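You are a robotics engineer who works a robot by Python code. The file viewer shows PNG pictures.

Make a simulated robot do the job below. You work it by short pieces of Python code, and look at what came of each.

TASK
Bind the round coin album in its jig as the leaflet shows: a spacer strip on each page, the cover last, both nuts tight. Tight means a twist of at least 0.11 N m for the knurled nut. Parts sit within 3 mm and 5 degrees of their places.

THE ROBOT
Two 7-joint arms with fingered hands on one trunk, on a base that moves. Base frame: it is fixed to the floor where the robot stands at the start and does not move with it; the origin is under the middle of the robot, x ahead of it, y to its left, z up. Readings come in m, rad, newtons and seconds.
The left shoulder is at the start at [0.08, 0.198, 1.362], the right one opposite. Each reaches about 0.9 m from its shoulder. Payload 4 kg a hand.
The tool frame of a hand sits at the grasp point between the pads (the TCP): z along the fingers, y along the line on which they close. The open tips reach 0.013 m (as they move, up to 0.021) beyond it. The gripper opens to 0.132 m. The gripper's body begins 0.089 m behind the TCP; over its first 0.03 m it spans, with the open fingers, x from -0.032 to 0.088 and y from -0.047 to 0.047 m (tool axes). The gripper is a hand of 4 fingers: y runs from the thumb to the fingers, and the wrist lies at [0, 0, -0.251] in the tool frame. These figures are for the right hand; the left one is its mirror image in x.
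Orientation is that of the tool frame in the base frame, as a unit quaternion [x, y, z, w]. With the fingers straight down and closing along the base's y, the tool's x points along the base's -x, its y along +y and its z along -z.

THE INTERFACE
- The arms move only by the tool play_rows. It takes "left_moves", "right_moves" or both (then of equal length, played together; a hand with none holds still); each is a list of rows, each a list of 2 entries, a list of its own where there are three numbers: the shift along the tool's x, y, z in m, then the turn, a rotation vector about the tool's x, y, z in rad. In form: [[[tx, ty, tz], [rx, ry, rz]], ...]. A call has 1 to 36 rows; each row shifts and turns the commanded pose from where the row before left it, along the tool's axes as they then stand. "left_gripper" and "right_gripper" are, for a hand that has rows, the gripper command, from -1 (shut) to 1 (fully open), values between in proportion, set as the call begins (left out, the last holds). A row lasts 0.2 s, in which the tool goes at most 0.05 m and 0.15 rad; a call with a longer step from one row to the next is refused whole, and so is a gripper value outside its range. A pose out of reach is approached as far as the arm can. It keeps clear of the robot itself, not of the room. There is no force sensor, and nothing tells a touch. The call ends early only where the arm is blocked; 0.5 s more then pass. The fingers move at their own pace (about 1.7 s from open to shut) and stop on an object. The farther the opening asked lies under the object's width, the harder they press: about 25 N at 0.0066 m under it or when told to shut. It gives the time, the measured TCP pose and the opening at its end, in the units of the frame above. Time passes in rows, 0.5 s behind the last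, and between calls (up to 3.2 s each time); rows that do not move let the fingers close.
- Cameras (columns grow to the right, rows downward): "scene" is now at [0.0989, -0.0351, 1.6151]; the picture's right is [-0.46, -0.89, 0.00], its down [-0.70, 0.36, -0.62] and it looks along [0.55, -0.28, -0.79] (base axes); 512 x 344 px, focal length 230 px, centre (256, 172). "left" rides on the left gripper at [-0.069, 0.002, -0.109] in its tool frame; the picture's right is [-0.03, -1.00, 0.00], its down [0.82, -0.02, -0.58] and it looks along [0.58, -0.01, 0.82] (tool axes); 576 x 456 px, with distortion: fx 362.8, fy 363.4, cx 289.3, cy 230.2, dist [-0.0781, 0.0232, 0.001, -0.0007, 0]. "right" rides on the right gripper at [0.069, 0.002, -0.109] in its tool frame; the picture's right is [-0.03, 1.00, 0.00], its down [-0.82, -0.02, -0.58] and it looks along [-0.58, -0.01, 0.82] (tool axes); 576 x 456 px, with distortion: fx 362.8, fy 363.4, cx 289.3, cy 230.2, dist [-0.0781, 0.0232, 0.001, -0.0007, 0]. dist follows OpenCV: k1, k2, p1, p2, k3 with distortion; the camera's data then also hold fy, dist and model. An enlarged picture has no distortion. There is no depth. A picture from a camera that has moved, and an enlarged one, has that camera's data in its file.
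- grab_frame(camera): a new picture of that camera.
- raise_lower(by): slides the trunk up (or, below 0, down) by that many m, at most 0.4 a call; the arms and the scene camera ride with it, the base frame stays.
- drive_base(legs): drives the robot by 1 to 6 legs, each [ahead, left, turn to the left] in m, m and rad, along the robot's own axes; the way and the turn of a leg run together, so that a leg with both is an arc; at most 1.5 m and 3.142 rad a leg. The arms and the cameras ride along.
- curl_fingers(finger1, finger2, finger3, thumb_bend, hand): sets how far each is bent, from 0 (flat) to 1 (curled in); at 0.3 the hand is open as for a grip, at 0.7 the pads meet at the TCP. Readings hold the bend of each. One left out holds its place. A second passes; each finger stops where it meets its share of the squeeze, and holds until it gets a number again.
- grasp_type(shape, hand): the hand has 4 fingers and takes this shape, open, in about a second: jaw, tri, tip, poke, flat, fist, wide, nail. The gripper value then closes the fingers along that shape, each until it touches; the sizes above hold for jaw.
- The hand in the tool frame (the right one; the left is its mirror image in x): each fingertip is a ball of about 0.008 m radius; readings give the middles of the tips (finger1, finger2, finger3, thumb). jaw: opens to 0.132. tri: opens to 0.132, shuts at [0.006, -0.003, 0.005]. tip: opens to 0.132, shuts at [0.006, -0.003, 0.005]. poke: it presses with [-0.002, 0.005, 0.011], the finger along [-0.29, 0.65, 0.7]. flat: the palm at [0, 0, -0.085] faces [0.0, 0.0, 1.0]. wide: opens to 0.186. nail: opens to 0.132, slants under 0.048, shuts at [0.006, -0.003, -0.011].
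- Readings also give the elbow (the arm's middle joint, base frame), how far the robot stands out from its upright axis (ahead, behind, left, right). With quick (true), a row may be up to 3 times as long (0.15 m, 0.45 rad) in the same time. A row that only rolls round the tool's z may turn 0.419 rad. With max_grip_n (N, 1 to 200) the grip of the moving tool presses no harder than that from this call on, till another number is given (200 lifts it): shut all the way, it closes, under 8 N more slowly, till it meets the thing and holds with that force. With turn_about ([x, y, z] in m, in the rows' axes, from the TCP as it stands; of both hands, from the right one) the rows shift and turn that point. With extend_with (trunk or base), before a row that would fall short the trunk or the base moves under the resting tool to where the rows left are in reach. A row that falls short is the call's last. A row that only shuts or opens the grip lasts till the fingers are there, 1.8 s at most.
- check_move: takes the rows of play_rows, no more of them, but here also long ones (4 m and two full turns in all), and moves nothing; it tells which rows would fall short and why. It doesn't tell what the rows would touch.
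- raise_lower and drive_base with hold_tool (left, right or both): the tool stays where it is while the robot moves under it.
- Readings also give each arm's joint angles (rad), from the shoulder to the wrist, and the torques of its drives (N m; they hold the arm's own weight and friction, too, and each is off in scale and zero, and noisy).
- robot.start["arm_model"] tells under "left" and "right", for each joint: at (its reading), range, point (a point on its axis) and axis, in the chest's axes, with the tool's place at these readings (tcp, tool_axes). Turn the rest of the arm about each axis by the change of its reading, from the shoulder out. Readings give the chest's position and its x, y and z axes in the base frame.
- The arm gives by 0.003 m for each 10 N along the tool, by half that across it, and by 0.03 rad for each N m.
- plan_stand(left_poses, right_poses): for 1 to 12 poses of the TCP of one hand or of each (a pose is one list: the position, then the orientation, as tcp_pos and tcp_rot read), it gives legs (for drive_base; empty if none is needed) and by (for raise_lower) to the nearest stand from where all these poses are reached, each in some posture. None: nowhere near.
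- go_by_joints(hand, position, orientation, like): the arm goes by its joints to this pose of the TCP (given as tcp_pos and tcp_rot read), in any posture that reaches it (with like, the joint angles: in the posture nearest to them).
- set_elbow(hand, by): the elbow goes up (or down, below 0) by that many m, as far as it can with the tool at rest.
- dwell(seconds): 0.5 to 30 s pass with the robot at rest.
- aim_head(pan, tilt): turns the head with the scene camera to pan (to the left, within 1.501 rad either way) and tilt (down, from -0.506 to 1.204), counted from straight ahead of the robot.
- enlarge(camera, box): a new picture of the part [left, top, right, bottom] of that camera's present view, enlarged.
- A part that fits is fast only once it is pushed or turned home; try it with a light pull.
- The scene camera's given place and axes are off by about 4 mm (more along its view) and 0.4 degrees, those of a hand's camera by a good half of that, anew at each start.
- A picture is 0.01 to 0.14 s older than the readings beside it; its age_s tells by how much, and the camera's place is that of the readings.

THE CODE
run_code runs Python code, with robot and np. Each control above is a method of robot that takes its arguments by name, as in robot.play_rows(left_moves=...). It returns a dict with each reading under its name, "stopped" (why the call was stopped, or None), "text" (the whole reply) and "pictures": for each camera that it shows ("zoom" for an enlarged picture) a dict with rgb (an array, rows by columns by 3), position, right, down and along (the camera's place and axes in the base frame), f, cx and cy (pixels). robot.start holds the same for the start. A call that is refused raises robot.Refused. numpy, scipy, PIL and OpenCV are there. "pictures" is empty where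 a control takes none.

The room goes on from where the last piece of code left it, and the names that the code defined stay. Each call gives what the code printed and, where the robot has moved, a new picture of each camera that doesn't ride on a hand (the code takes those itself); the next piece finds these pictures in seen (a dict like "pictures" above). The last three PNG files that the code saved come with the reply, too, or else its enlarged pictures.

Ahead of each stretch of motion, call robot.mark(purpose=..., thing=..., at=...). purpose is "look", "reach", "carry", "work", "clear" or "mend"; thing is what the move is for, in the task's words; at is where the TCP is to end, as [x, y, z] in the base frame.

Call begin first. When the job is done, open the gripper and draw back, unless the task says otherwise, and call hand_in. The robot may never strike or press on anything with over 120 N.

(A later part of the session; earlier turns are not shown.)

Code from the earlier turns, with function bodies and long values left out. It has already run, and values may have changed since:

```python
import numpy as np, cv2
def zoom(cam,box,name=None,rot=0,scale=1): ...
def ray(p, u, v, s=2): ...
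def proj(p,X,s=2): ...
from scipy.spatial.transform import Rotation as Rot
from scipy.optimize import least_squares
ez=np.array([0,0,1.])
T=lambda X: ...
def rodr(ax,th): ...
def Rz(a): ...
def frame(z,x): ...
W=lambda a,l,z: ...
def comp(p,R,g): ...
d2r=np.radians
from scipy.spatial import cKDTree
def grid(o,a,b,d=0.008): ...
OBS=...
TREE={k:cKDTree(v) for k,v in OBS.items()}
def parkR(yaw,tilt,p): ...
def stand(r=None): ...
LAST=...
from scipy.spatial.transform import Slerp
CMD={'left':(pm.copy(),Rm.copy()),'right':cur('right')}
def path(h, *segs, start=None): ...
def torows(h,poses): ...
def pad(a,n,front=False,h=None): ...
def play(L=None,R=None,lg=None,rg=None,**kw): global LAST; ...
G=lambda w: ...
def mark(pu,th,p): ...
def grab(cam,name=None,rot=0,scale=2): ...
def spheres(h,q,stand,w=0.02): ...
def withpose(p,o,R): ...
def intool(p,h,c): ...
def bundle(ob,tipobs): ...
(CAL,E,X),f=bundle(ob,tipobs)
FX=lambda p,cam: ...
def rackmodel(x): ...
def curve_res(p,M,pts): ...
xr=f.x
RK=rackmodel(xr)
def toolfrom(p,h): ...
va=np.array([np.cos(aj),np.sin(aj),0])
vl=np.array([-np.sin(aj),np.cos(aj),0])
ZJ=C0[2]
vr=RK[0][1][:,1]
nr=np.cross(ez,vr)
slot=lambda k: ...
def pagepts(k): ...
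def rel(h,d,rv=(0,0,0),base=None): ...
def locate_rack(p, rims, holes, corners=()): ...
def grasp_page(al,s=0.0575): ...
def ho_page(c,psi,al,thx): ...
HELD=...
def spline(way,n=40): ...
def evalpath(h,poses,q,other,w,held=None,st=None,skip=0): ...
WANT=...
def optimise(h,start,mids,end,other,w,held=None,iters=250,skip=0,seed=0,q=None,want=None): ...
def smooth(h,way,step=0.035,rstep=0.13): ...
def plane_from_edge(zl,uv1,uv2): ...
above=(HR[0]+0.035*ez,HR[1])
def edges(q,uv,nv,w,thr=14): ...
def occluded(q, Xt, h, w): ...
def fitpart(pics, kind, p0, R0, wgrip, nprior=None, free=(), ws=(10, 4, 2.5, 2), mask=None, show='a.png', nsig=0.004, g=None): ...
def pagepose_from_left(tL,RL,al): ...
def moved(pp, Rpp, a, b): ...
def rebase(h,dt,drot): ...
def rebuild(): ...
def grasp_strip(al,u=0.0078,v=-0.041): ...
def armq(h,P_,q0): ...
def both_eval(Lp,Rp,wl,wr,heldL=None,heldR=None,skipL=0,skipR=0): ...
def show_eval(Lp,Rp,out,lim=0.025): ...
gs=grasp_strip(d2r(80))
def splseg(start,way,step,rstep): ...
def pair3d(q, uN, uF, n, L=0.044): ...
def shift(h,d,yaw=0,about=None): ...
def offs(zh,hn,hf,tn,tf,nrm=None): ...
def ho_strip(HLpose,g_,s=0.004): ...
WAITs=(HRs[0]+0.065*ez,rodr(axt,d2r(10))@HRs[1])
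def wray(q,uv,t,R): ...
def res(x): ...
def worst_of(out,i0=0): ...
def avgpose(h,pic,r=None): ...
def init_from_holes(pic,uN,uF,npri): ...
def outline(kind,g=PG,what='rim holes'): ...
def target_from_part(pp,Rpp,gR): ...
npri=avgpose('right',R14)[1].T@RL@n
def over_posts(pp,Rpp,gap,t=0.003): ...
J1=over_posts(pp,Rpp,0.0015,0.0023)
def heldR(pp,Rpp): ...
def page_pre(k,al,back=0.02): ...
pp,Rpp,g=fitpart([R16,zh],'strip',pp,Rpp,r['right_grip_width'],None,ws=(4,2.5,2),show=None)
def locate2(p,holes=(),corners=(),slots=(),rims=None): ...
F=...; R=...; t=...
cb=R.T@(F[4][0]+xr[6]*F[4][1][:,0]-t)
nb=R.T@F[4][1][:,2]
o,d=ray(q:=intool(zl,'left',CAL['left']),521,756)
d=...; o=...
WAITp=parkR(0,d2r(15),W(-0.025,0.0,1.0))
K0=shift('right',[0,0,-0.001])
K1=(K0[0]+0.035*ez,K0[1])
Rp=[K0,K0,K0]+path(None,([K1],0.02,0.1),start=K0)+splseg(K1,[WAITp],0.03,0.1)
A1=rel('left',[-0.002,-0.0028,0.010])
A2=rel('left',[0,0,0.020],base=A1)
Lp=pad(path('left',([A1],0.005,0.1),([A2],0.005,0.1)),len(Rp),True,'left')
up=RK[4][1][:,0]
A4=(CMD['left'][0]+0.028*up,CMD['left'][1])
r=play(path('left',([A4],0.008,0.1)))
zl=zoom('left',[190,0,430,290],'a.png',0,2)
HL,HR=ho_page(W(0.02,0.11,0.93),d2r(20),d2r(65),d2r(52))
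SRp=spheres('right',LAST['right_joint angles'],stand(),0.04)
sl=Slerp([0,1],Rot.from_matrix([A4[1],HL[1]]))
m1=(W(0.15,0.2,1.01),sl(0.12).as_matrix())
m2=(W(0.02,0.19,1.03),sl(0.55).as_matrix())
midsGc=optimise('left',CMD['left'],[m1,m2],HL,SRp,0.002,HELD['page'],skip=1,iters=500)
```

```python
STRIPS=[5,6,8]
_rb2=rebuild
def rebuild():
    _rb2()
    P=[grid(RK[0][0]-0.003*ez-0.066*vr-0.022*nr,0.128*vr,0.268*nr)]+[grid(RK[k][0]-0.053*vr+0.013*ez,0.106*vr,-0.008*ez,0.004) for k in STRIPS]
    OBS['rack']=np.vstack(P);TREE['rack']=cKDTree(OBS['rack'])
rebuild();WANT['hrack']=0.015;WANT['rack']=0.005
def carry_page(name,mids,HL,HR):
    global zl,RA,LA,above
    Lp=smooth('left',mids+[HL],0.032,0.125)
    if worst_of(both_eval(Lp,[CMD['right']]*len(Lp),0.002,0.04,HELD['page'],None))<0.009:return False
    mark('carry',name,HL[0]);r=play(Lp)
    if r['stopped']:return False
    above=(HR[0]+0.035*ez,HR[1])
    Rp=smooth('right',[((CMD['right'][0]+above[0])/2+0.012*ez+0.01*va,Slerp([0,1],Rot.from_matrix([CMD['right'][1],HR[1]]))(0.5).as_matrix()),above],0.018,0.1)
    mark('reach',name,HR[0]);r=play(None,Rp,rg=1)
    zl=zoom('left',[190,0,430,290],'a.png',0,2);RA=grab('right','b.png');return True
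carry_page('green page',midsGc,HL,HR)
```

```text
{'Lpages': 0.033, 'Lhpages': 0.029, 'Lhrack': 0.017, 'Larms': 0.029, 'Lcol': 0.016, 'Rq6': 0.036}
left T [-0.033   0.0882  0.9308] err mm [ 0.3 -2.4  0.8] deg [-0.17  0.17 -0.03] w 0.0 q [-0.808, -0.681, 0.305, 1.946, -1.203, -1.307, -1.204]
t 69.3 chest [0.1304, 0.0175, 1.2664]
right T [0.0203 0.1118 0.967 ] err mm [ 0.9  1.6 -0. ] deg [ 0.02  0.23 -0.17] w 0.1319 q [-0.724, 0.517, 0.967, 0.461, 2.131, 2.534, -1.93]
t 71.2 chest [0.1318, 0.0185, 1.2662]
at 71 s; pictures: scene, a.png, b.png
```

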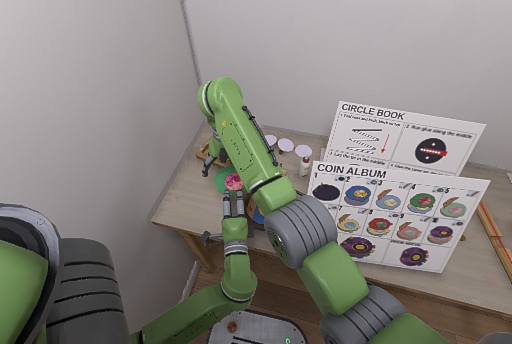

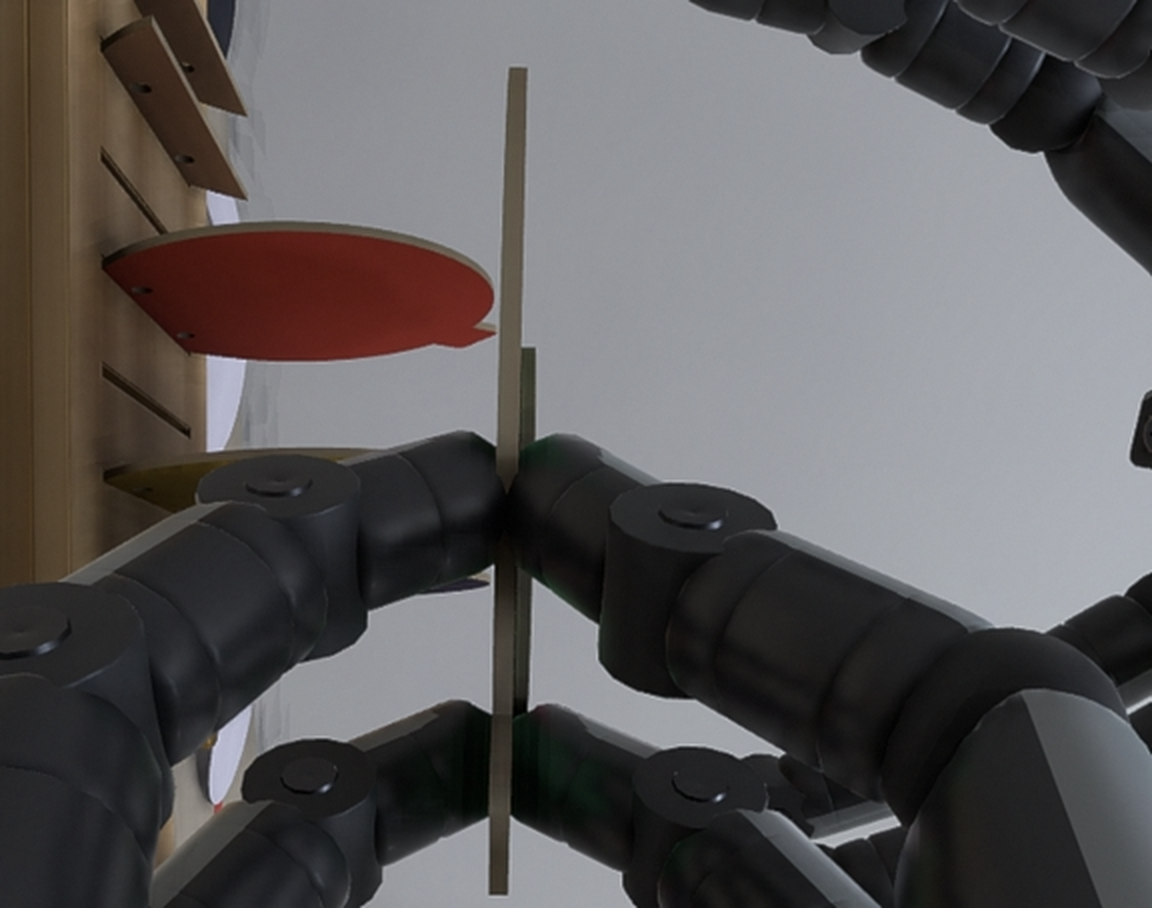

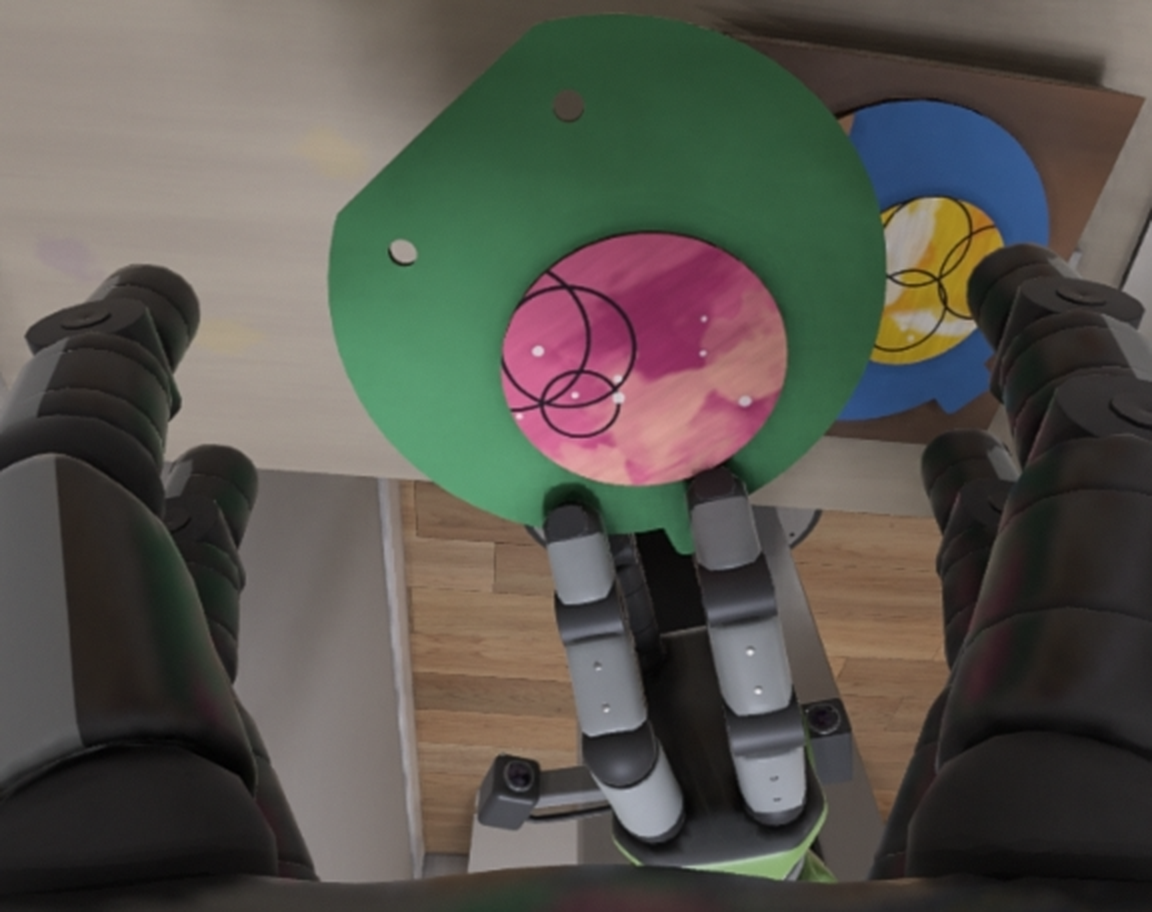

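```python
def take_page(name,uN,uF,e1,e2,thx=52,ztop=0.002):
    global pp,Rpp,npri
    o,n=plane_from_edge(zl,e1,e2);RL=avgpose('left',zl)[1];npri=avgpose('right',RA)[1].T@RL@n
    p0,R0p=init_from_holes(RA,uN,uF,npri)
    pp,Rpp,g=fitpart([RA],'page',p0,R0p,0.132,npri,ws=(4,2.5,2),show=None);c=pp+0.04*Rpp[:,0];print('centre',c,'n',Rpp[:,2])
    if abs(c[0])>0.01 or abs(c[1])>0.01 or abs(c[2]-0.035)>0.008:return False
    gR=(np.array([0.04,0,ztop]),frame(-ez,np.array([-np.sin(d2r(thx)),np.cos(d2r(thx)),0])))
    s0=CMD['right'];B2=target_from_part(pp,Rpp,gR);B1=rel('right',[0,0,-0.024],base=B2)
    mark('reach',name,B2[0]);r=play(None,path('right',([B1],0.010,0.1),([B2],0.009,0.1)))
    Rg=grab('right');pp,Rpp=moved(pp,Rpp,s0,B2)
    pp,Rpp,g=fitpart([Rg],'page',pp,Rpp,0.132,None,ws=(7,4,2.5,2),show='b.png');c=pp+0.04*Rpp[:,0];print('centre',c,'n',Rpp[:,2])
    if np.abs(c[:2]).max()>0.0025 or abs(c[2]-ztop)>0.002:return False
    r=play(None,[CMD['right']],rg=-1,max_grip_n=8);print(r['right_fingertips'])
    Rg=grab('right');grab('left','a.png')
    pp,Rpp,g=fitpart([Rg],'page',pp,Rpp,r['right_grip_width'],None,ws=(6,4,2.5,2),show='b.png');print(pp,'centre',pp+0.04*Rpp[:,0],'n',Rpp[:,2]);return True
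take_page('green page',(402,252),(568,106),(517,70),(498,893))
```

```text
fit n [157] med res 0.49 inliers 0.96 {}
centre [-0.0018  0.0053  0.0356] n [-0.0196  0.0042 -0.9998]
right T [0.019  0.1031 0.9366] err mm [-0.3 -1.3  3.2] deg [-0.24  0.02  0.18] w 0.1319 q [-0.721, 0.433, 0.935, 0.559, 2.178, 2.456, -1.876]
t 72.6 chest [0.1313, 0.0172, 1.2671]
fit n [91] med res 0.36 inliers 0.75 {}
centre [-0.0003 -0.0005  0.0041] n [-0.0061  0.0091 -0.9999]
at 73 s; pictures: scene, b.png
```

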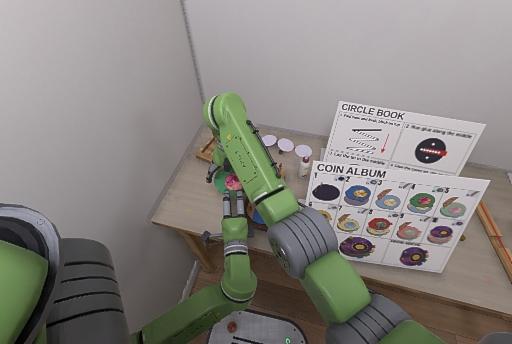

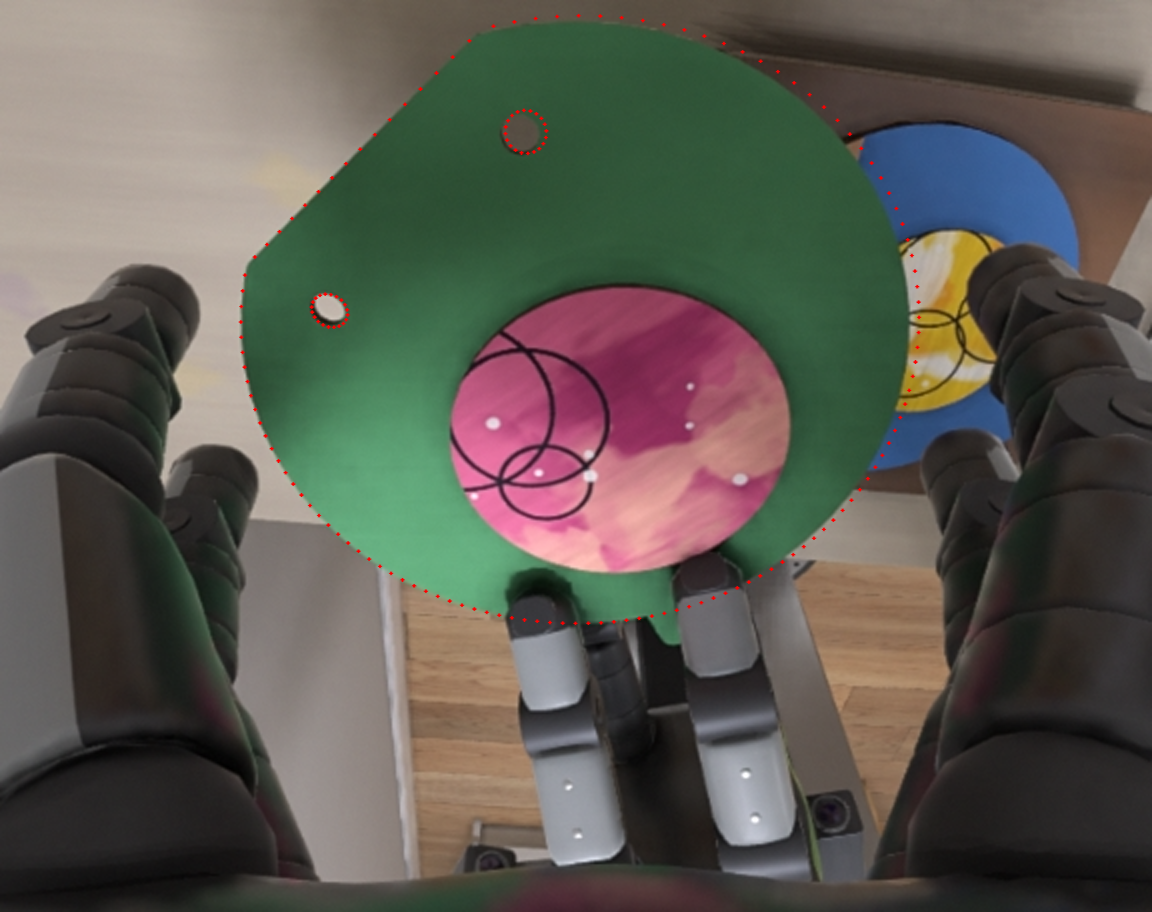

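```python
Rg=grab('right');npri=avgpose('right',Rg)[1].T@avgpose('left',zl)[1]@plane_from_edge(zl,(517,70),(498,893))[1]
p0,R0p=init_from_holes(Rg,(329,310),(521,133),npri)
pp,Rpp,g=fitpart([Rg],'page',p0,R0p,0.132,npri,ws=(5,4,2.5,2),show='a.png');c=pp+0.04*Rpp[:,0];print('centre',c,'n',Rpp[:,2])
def robustfit(pics,kind,pp,Rpp,w,npri=None,**kw):
    # try several depths, keep the one with most edge support
    import io,contextlib,re
    best=None
    for dz in (0,0.002,-0.002,0.004):
        b=io.StringIO()
        with contextlib.redirect_stdout(b): a=fitpart(pics,kind,pp+[0,0,dz],Rpp,w,npri,ws=(6,4,2.5,2),show=None,**kw)
        s=b.getvalue();sc=sum(eval(s.split('fit n ')[1].split(' med')[0]))*float(s.split('inliers ')[1].split()[0])
        if best is None or sc>best[0]*1.02:best=(sc,a)
    return fitpart(pics,kind,best[1][0],best[1][1],w,npri,ws=(2,),show='b.png',**kw)
s0=CMD['right'];B3=rel('right',[c[0]*0.7,c[1]*0.7,c[2]-0.0018])
r=play(None,[B3]);Rg=grab('right');pp,Rpp=moved(pp,Rpp,s0,B3)
pp,Rpp,g=robustfit([Rg],'page',pp,Rpp,0.132,npri);c=pp+0.04*Rpp[:,0];print('centre',c)
def close_page():
    global pp,Rpp
    r=play(None,[CMD['right']],rg=-1,max_grip_n=8);print(r['right_fingertips'])
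    Rg=grab('right');grab('left','a.png')
    pp,Rpp,g=robustfit([Rg],'page',pp,Rpp,r['right_grip_width'],npri);print(pp,'centre',pp+0.04*Rpp[:,0],'n',Rpp[:,2])
if np.abs(c[:2]).max()<0.0025 and -0.001<c[2]<0.0038: close_page()
```

```text
fit n [149] med res 0.32 inliers 0.95 {}
centre [-0.0011 -0.0016  0.0055] n [ 0.0055  0.0003 -1.    ]
right T [0.0186 0.1065 0.9312] err mm [0.8 0.7 1.6] deg [-0.24  0.02  0.18] w 0.1319 q [-0.723, 0.428, 0.929, 0.565, 2.185, 2.447, -1.868]
t 73.2 chest [0.1313, 0.0173, 1.2671]
fit n [149] med res 0.36 inliers 0.95 {}
centre [-0.0001 -0.0005  0.0007]
right T [0.0188 0.1062 0.9307] err mm [0.9 0.4 1.1] deg [-0.24  0.02  0.18] w 0.1114 q [-0.723, 0.426, 0.927, 0.567, 2.187, 2.445, -1.868]
t 74.7 chest [0.1313, 0.0173, 1.2671]
[[0.0177, 0.0609, 0.0062], [-0.018, 0.0612, 0.0063], [-0.018, -0.0627, 0.0059], [0.019, -0.0627, 0.0057]]
fit n [124] med res 0.47 inliers 0.92 {}
[ 0.0314 -0.0253 -0.0004] centre [-0.0002 -0.0008 -0.0004] n [-0.0009 -0.0005 -1.    ]
at 75 s; pictures: scene, a.png, b.png
```

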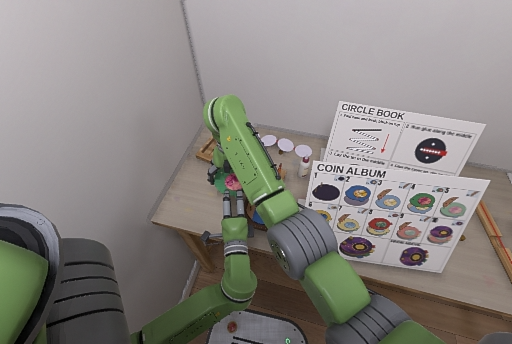

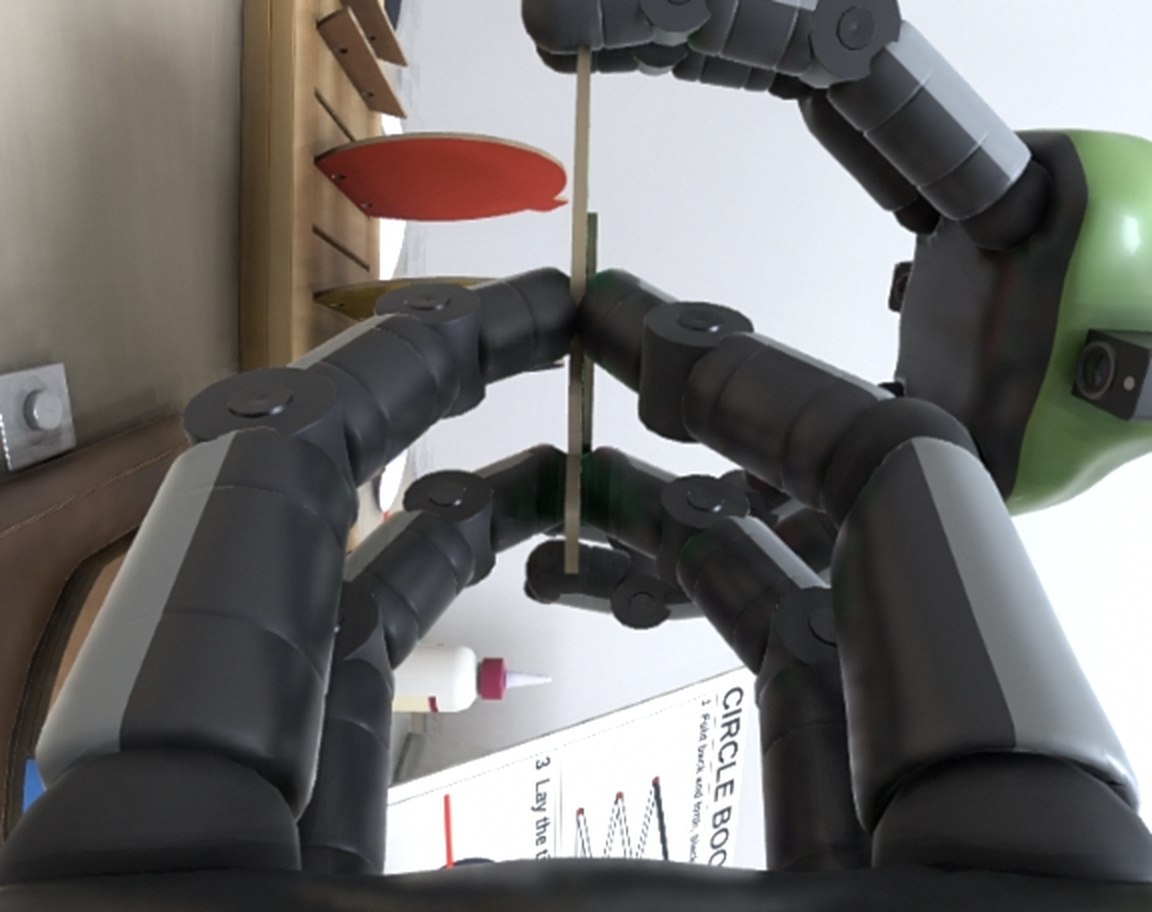

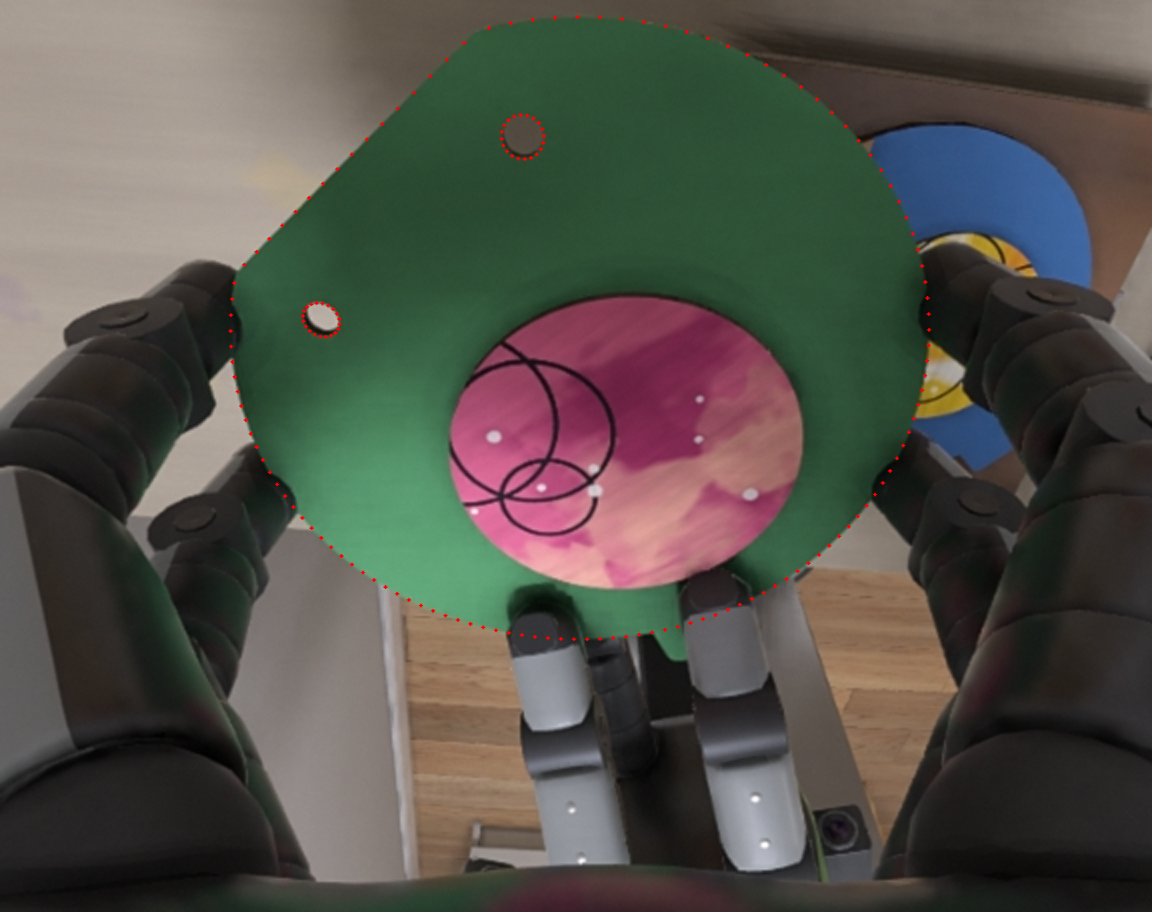

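```python
def strip_pre(k,lean=0,back=0.02,g_=None):
    P_=comp(RK[k][0],rodr(vr,d2r(lean))@RK[k][1],g_ or gs);return rel('left',[0,0,-back],base=P_)
def plan_after_page(pre,gap=0.0015,mid0=None):
    global J1,Lp,Rp,midsPS
    J1=over_posts(pp,Rpp,gap);qJ=armq('right',J1,[-0.58,-0.05,1.28,0.58,2.32,2.29,-2.68]);print(qJ)
    SJ=np.vstack([spheres('right',qJ,stand(),0.111),np.c_[J1[0]+HELD['Rpage'][:,:3]@J1[1].T,HELD['Rpage'][:,3]]])
    L0_=rel('left',[0,0,-0.032]);L1_=(W(-0.10,0.17,0.94),Rz(d2r(20))@CMD['left'][1]);q1_=armq('left',L1_,LAST['left_joint angles'])
    top=(pre[0]+0.035*ez-0.016*vr,pre[1]);mid=mid0 or (W(0.022,0.21,0.99),Slerp([0,1],Rot.from_matrix([L1_[1],pre[1]]))(0.5).as_matrix())
    midsPS=optimise('left',L1_,[mid],top,SJ,0.01,None,q=q1_,iters=200,want=dict(WANT,pages=0.02))
    La=[CMD['left']]*2+path('left',([L0_],0.012,0.1));Lp=La+splseg(L0_,[L1_,midsPS[0],top,pre],0.03,0.125)
    Jup=(J1[0]+0.035*ez+0.010*vl,J1[1])
    Rb=splseg(CMD['right'],[(W(0.015,0.05,0.925),Slerp([0,1],Rot.from_matrix([CMD['right'][1],J1[1]]))(0.6).as_matrix()),Jup],0.018,0.1)+path(None,([(J1[0]+0.012*ez,J1[1])],0.012,0.1),([J1],0.006,0.1),start=Jup)
    Rp=[CMD['right']]*7+Rb;n=max(len(Lp),len(Rp));Lp=pad(Lp,n);Rp=pad(Rp,n)
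    worst_of(both_eval(Lp,Rp,0.010,0.111,None,HELD['Rpage']),6);print(n,robot.check_move(left_moves=torows('left',Lp),right_moves=torows('right',Rp))['text'].split('\n')[0][:200])
plan_after_page(strip_pre(6))
```

```text
[-0.5844 -0.0655  1.2713  0.5958  2.3238  2.2664 -2.6701]
199 cost 0.0072 rows 12.0 {'pages': 0.042, 'rack': 0.044, 'arms': 0.035, 'col': 0.026}
{'Lpages': 0.028, 'Lrack': 0.011, 'Larms': 0.022, 'Lcol': 0.026, 'Rjig': 0.014, 'Rcoin': 0.032, 'Rhjig': 0.011}
24 every row is in reach
at 75 s; pictures: scene
```

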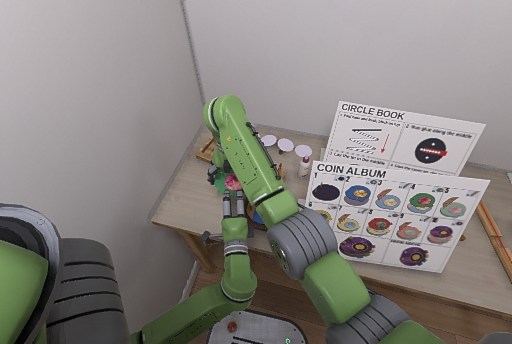

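```python
mark('carry','green page',J1[0])
r=play(Lp,Rp,lg=G(0.010))
Rg=grab('right');pp,Rpp,g=robustfit([Rg],'page',pp,Rpp,r['right_grip_width'],None);print(pp,Rpp[:,2])
zh=zoom('right',[140,40,290,180],'c.png',0,2);zs=zoom('left',[185,125,405,350],'a.png',0,2)
```

```text
left T [0.1478 0.2432 0.8565] err mm [ 0.5  0.9 -0.5] deg [-0.25  0.23  0.16] w 0.011 q [0.206, 0.325, 0.649, 0.929, 0.829, -2.168, -1.258]
right T [ 0.0016 -0.0018  0.8592] err mm [ 0.3 -2.2  2.1] deg [ 0.05  0.19 -0.35] w 0.1098 q [-0.579, -0.066, 1.267, 0.621, 2.302, 2.3, -2.688]
t 80.8 chest [0.1332, 0.0169, 1.2645]
fit n [130] med res 0.35 inliers 0.87 {}
[ 0.0316 -0.0252  0.0001] [ 0.0213 -0.0051 -0.9998]
at 81 s; pictures: scene, b.png, c.png, a.png
```

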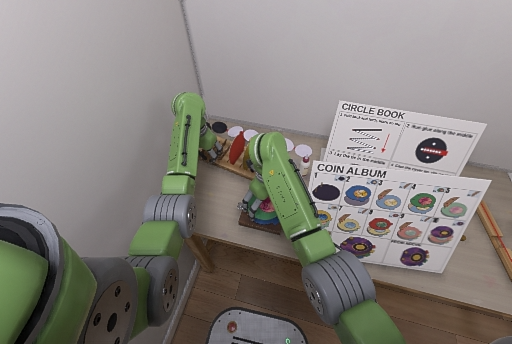

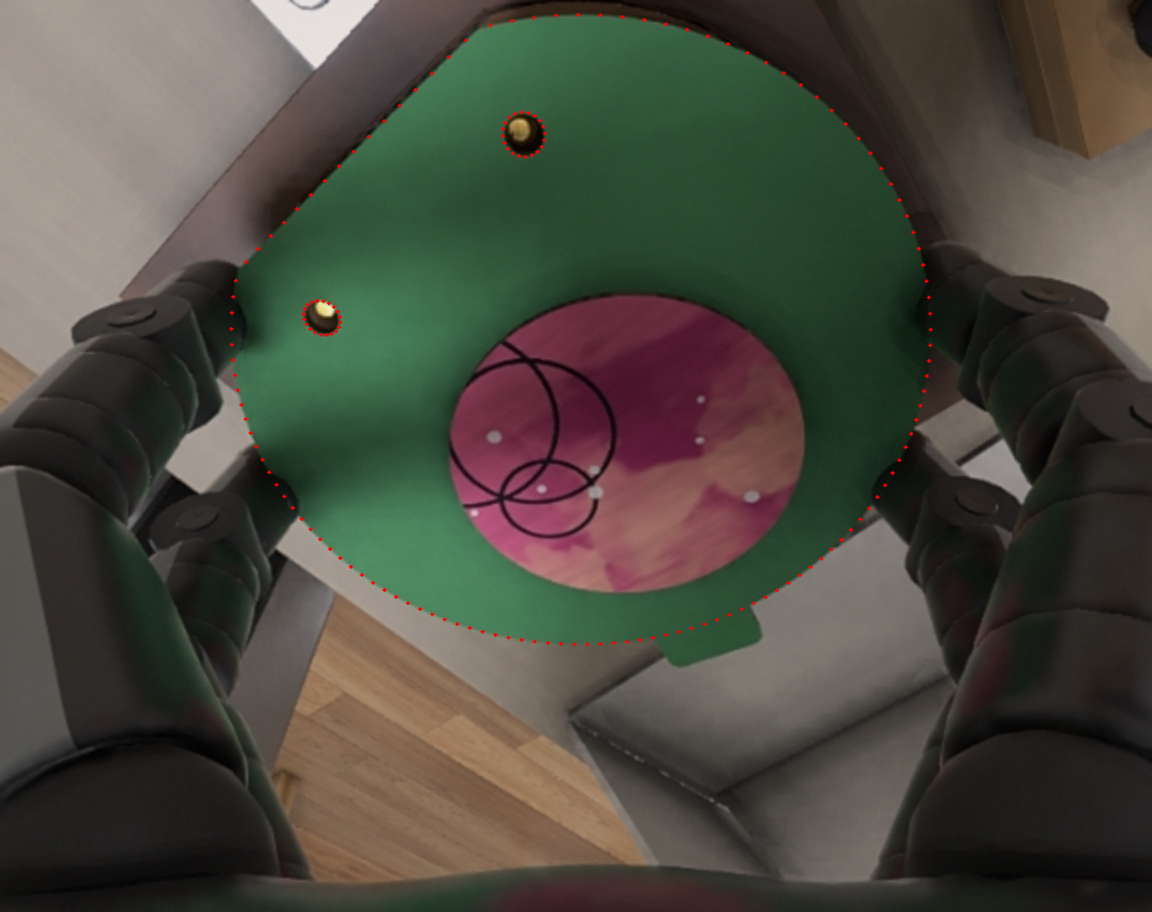

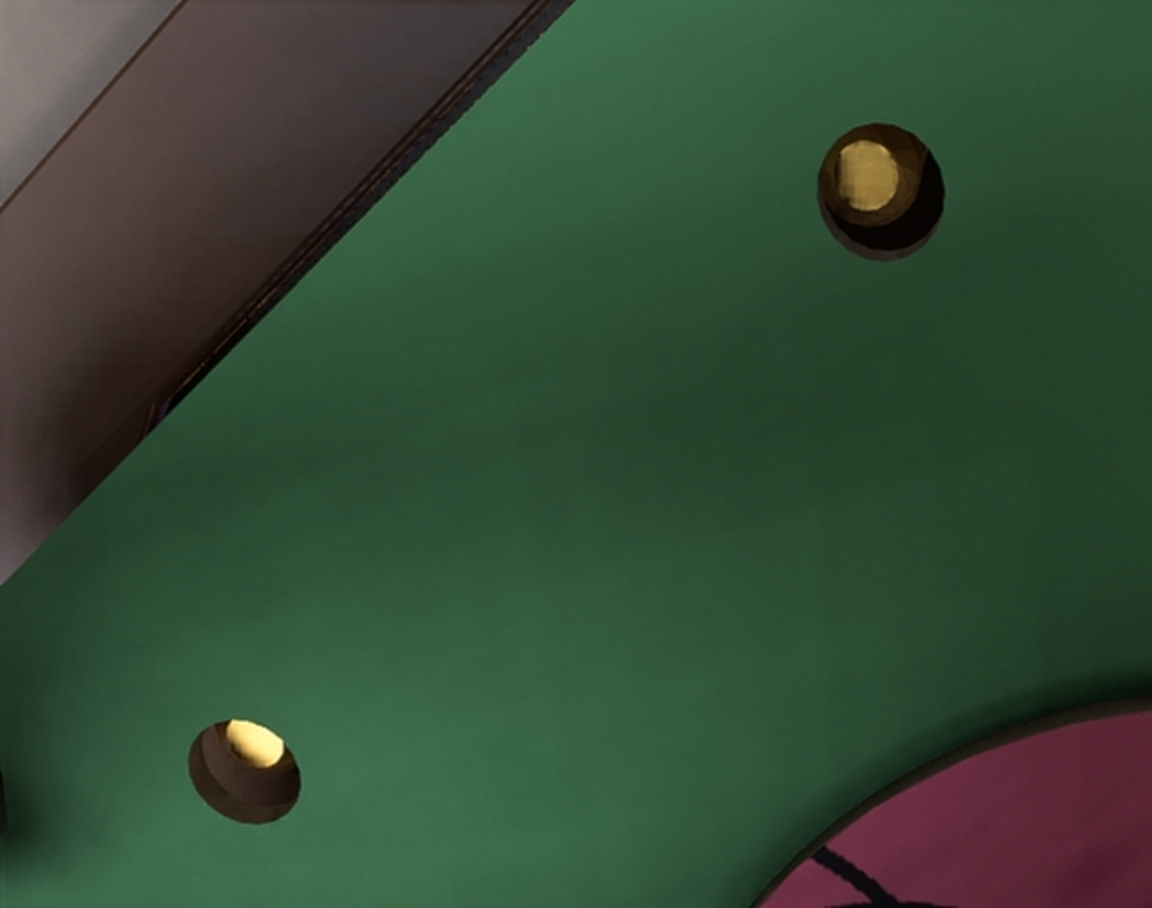

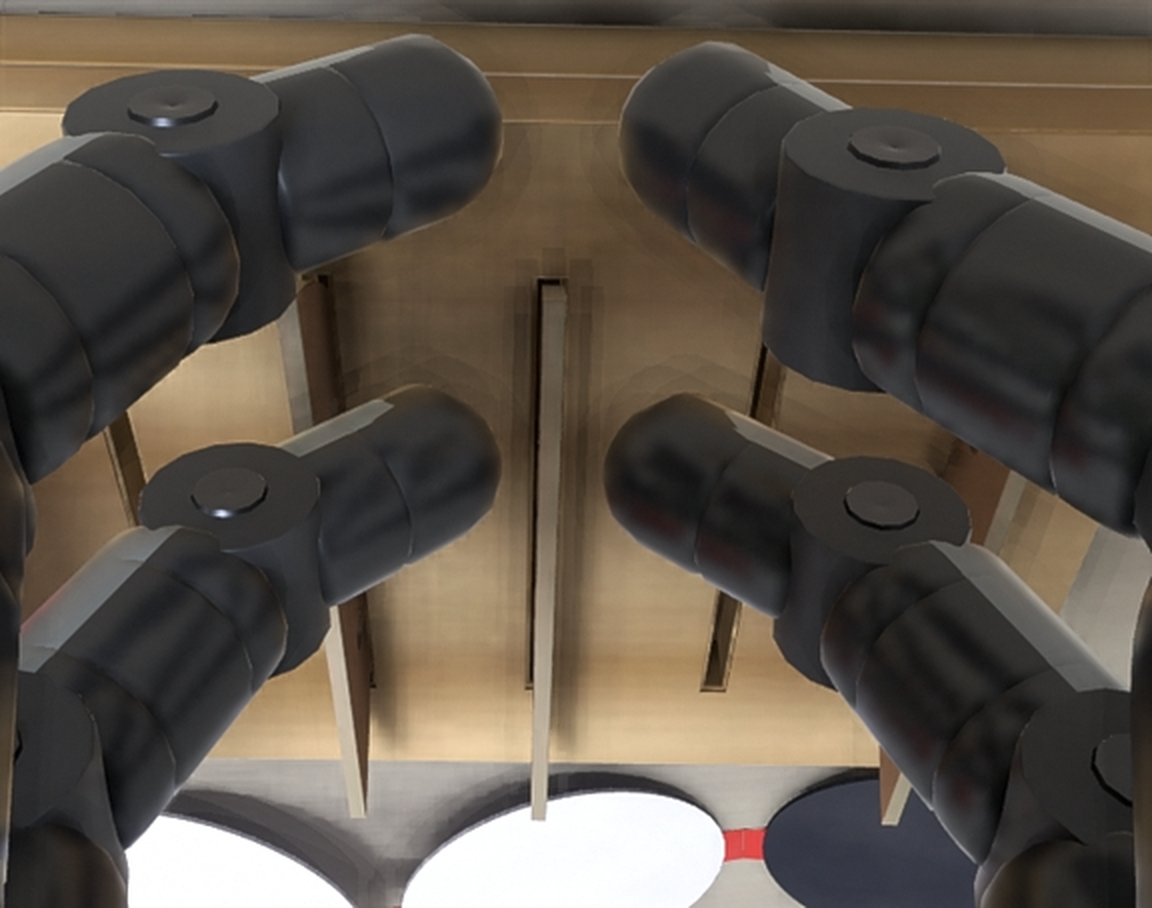

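```python
def thread(name,hn,hf,tn,tf,kind,stack,t):
    global pp,Rpp
    d,yaw,hc=offs(zh,hn,hf,tn,tf);gap=-d[2]-t;print('gap',round(gap,4))
    if np.abs(d[:2]).max()>0.002 or abs(yaw)>0.03 or gap>0.006:print('not run');return False
    z0=avgpose('right',zh)[0][2]
    g1=max(0.002,gap);J2=shift('right',[d[0],d[1],-g1],yaw,hc)
    if kind=='page':tot=min(z0-(ZJ+0.0165),(0.028-stack)+gap-0.0015)
    else:tot=(0.028-stack)+gap-0.010
    tot=max(tot,g1+0.001);J3=(J2[0]-min(0.003,tot-g1)*ez,J2[1]);J4=(J2[0]-(tot-g1)*ez,J2[1]);print('down',round(tot,4))
    mark('carry',name,J4[0])
    r=play(None,[J2,J2,J3]+(path(None,([J4],0.004,0.1),start=J3) if tot-g1>0.0032 else []))
    Rg=grab('right');a,b,g=fitpart([Rg],kind,pp,Rpp,r['right_grip_width'],None,ws=(4,2.5,2),show='b.png');print(a,b[:,2])
    zoom('scene',[232,190,292,235],'c.png',0,2);return True
thread('green page',(244,771),(881,192),(258,740),(866,176),'page',0.0053,0.003)
t,R,F=locate2(zs,corners=[(6,-1,(554,300)),(6,1,(539,820)),(5,1,(359,818)),(8,1,(889,825))],slots=[(6,-1,(550,279)),(7,1,(713,691))])
c6,R6_=RK[6];pin=R.T@(c6+R6_@[0.0078,-0.041,0]-t);print('pinch',pin,R.T@R6_[:,2])
q=intool(zs,'left',CAL['left'])
for s,uv in((-1,(554,300)),(1,(539,820))):
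    Xc=R.T@(c6+R6_@[xr[8],s*xr[9],0]-t);o,d=ray(q,*uv);print(Xc,o+d*((Xc-o)@d))
```

```text
holes [ 0.0183 -0.0423 -0.0005] [ 0.0452 -0.0075 -0.0007] 
offset mm [-0.889   0.4537 -5.1344] [-0.7981  0.7134 -5.1344] yaw deg 0.36
gap 0.0021
down 0.0167
right T [-0.0004 -0.0004  0.8422] err mm [-0.5 -0.8  1.8] deg [ 0.16  0.22 -0.23] w 0.1098 q [-0.581, -0.065, 1.222, 0.635, 2.334, 2.253, -2.663]
t 82.4 chest [0.1328, 0.0168, 1.2646]
fit n [124] med res 0.45 inliers 0.94 {}
[ 0.0316 -0.0252 -0.0002] [ 0.0191 -0.0049 -0.9998]
corr [ 0.8 -0.7  1.5 -0.1 -0.1  0.1] lean change {} rms 0.47
pinch [0.0172 0.0002 0.0263] [ 0.001 -1.    -0.003]
[0.0065 0.0002 0.0194] [ 0.0064 -0.      0.0194]
[0.1104 0.0003 0.0376] [ 0.1104 -0.0005  0.0376]
at 83 s; pictures: scene, b.png, c.png
```

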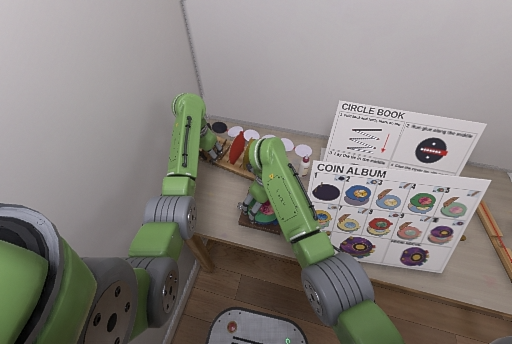

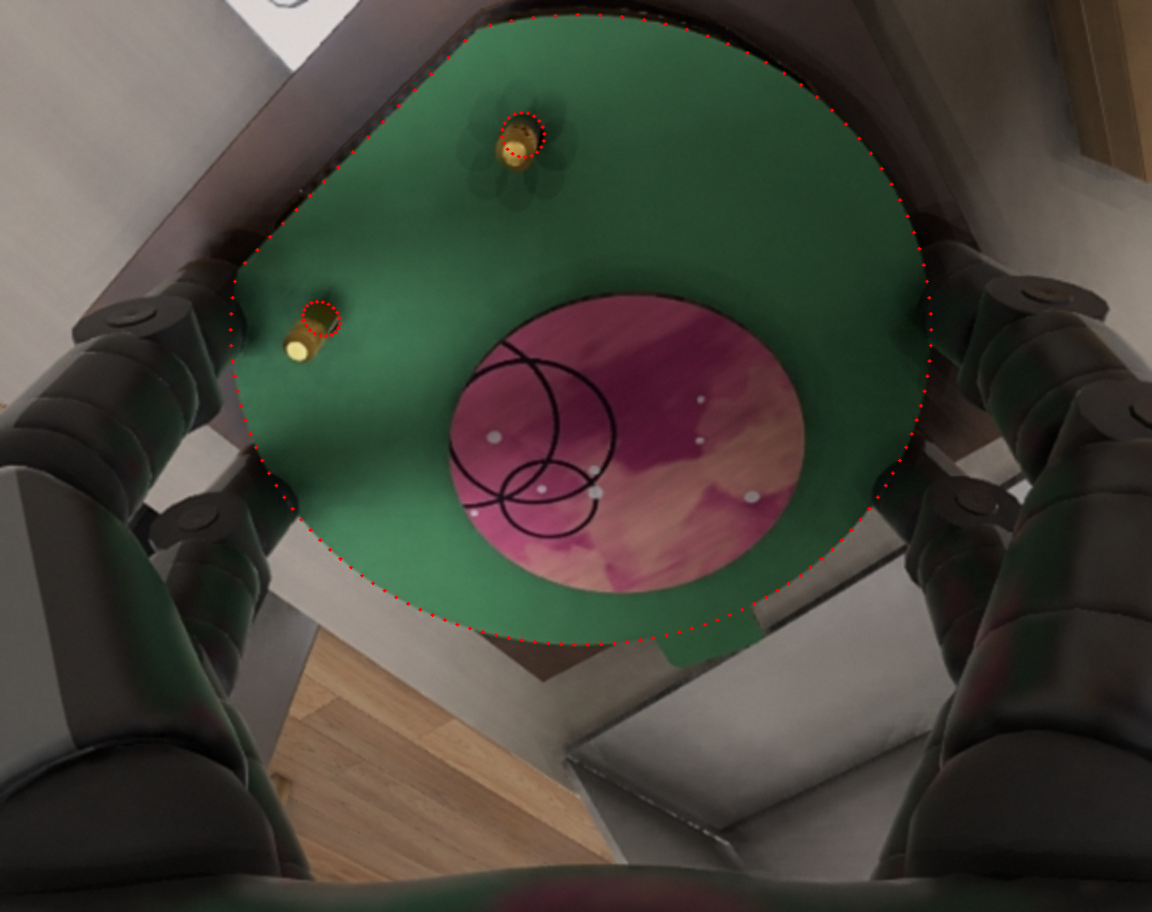

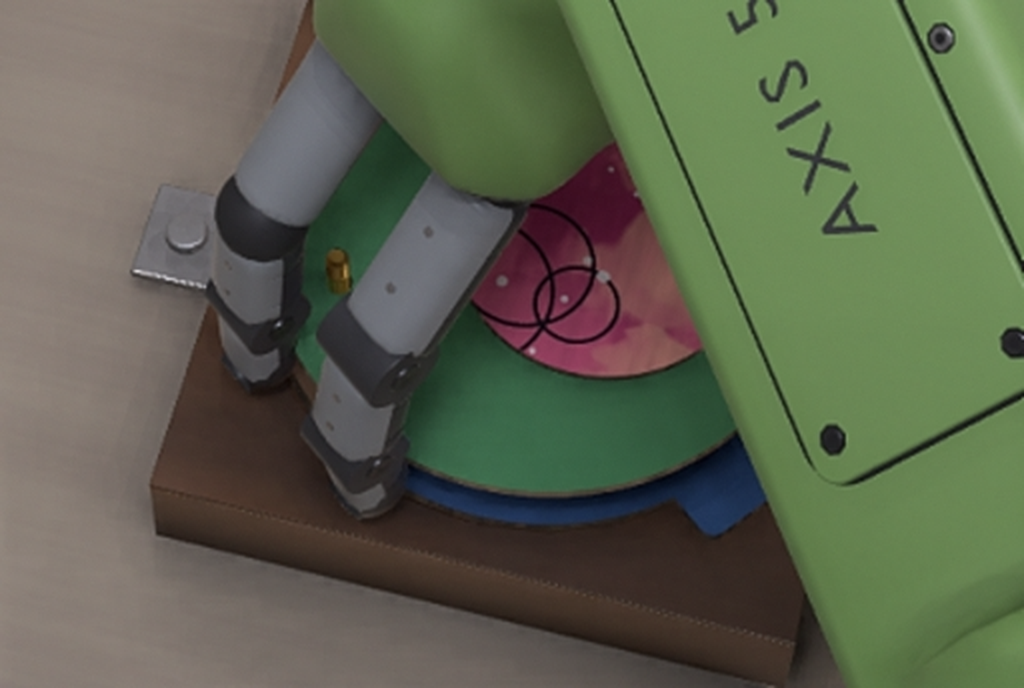

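```python
def release_page_reach_strip(name,d,rv=(0,0,0)):
    global zs
    K0=shift('right',[0,0,-0.001]);K1=(K0[0]+0.04*ez,K0[1])
    Rp=[K0,K0,K0]+path(None,([K1],0.02,0.1),start=K0)+splseg(K1,[(W(0.0,0.02,0.945),Slerp([0,1],Rot.from_matrix([K1[1],WAITs[1]]))(0.3).as_matrix()),WAITs],0.035,0.145)
    A1=rel('left',[d[0],d[1],0.006],rv);A2=rel('left',[0,0,d[2]-0.006],base=A1)
    Lp=pad(path('left',([A1],0.006,0.1),([A2],0.004,0.1)),len(Rp),True,'left')
    mark('clear',name,WAITs[0]);r=play(Lp,Rp,lg=G(0.0065),rg=G(0.124))
    zs=zoom('left',[185,125,405,350],'a.png',0,2);grab('right','b.png');zoom('scene',[232,190,292,235],'c.png',0,2)
release_page_reach_strip('green page',[-0.0018,0,0.0213])
```

```text
left T [0.1487 0.2424 0.8358] err mm [-0.6  0.7  0.1] deg [-0.1  -0.17 -0.06] w 0.0065 q [0.202, 0.342, 0.562, 0.948, 0.775, -2.079, -1.312]
right T [0.007  0.0442 0.9976] err mm [ 0.1 -0.9  2.6] deg [-0.19  0.36 -0.17] w 0.1255 q [-0.644, 0.047, 1.319, 0.805, 2.03, 2.662, -0.939]
t 86.8 chest [0.1316, 0.0184, 1.2692]
at 87 s; pictures: scene, a.png, b.png, c.png
```

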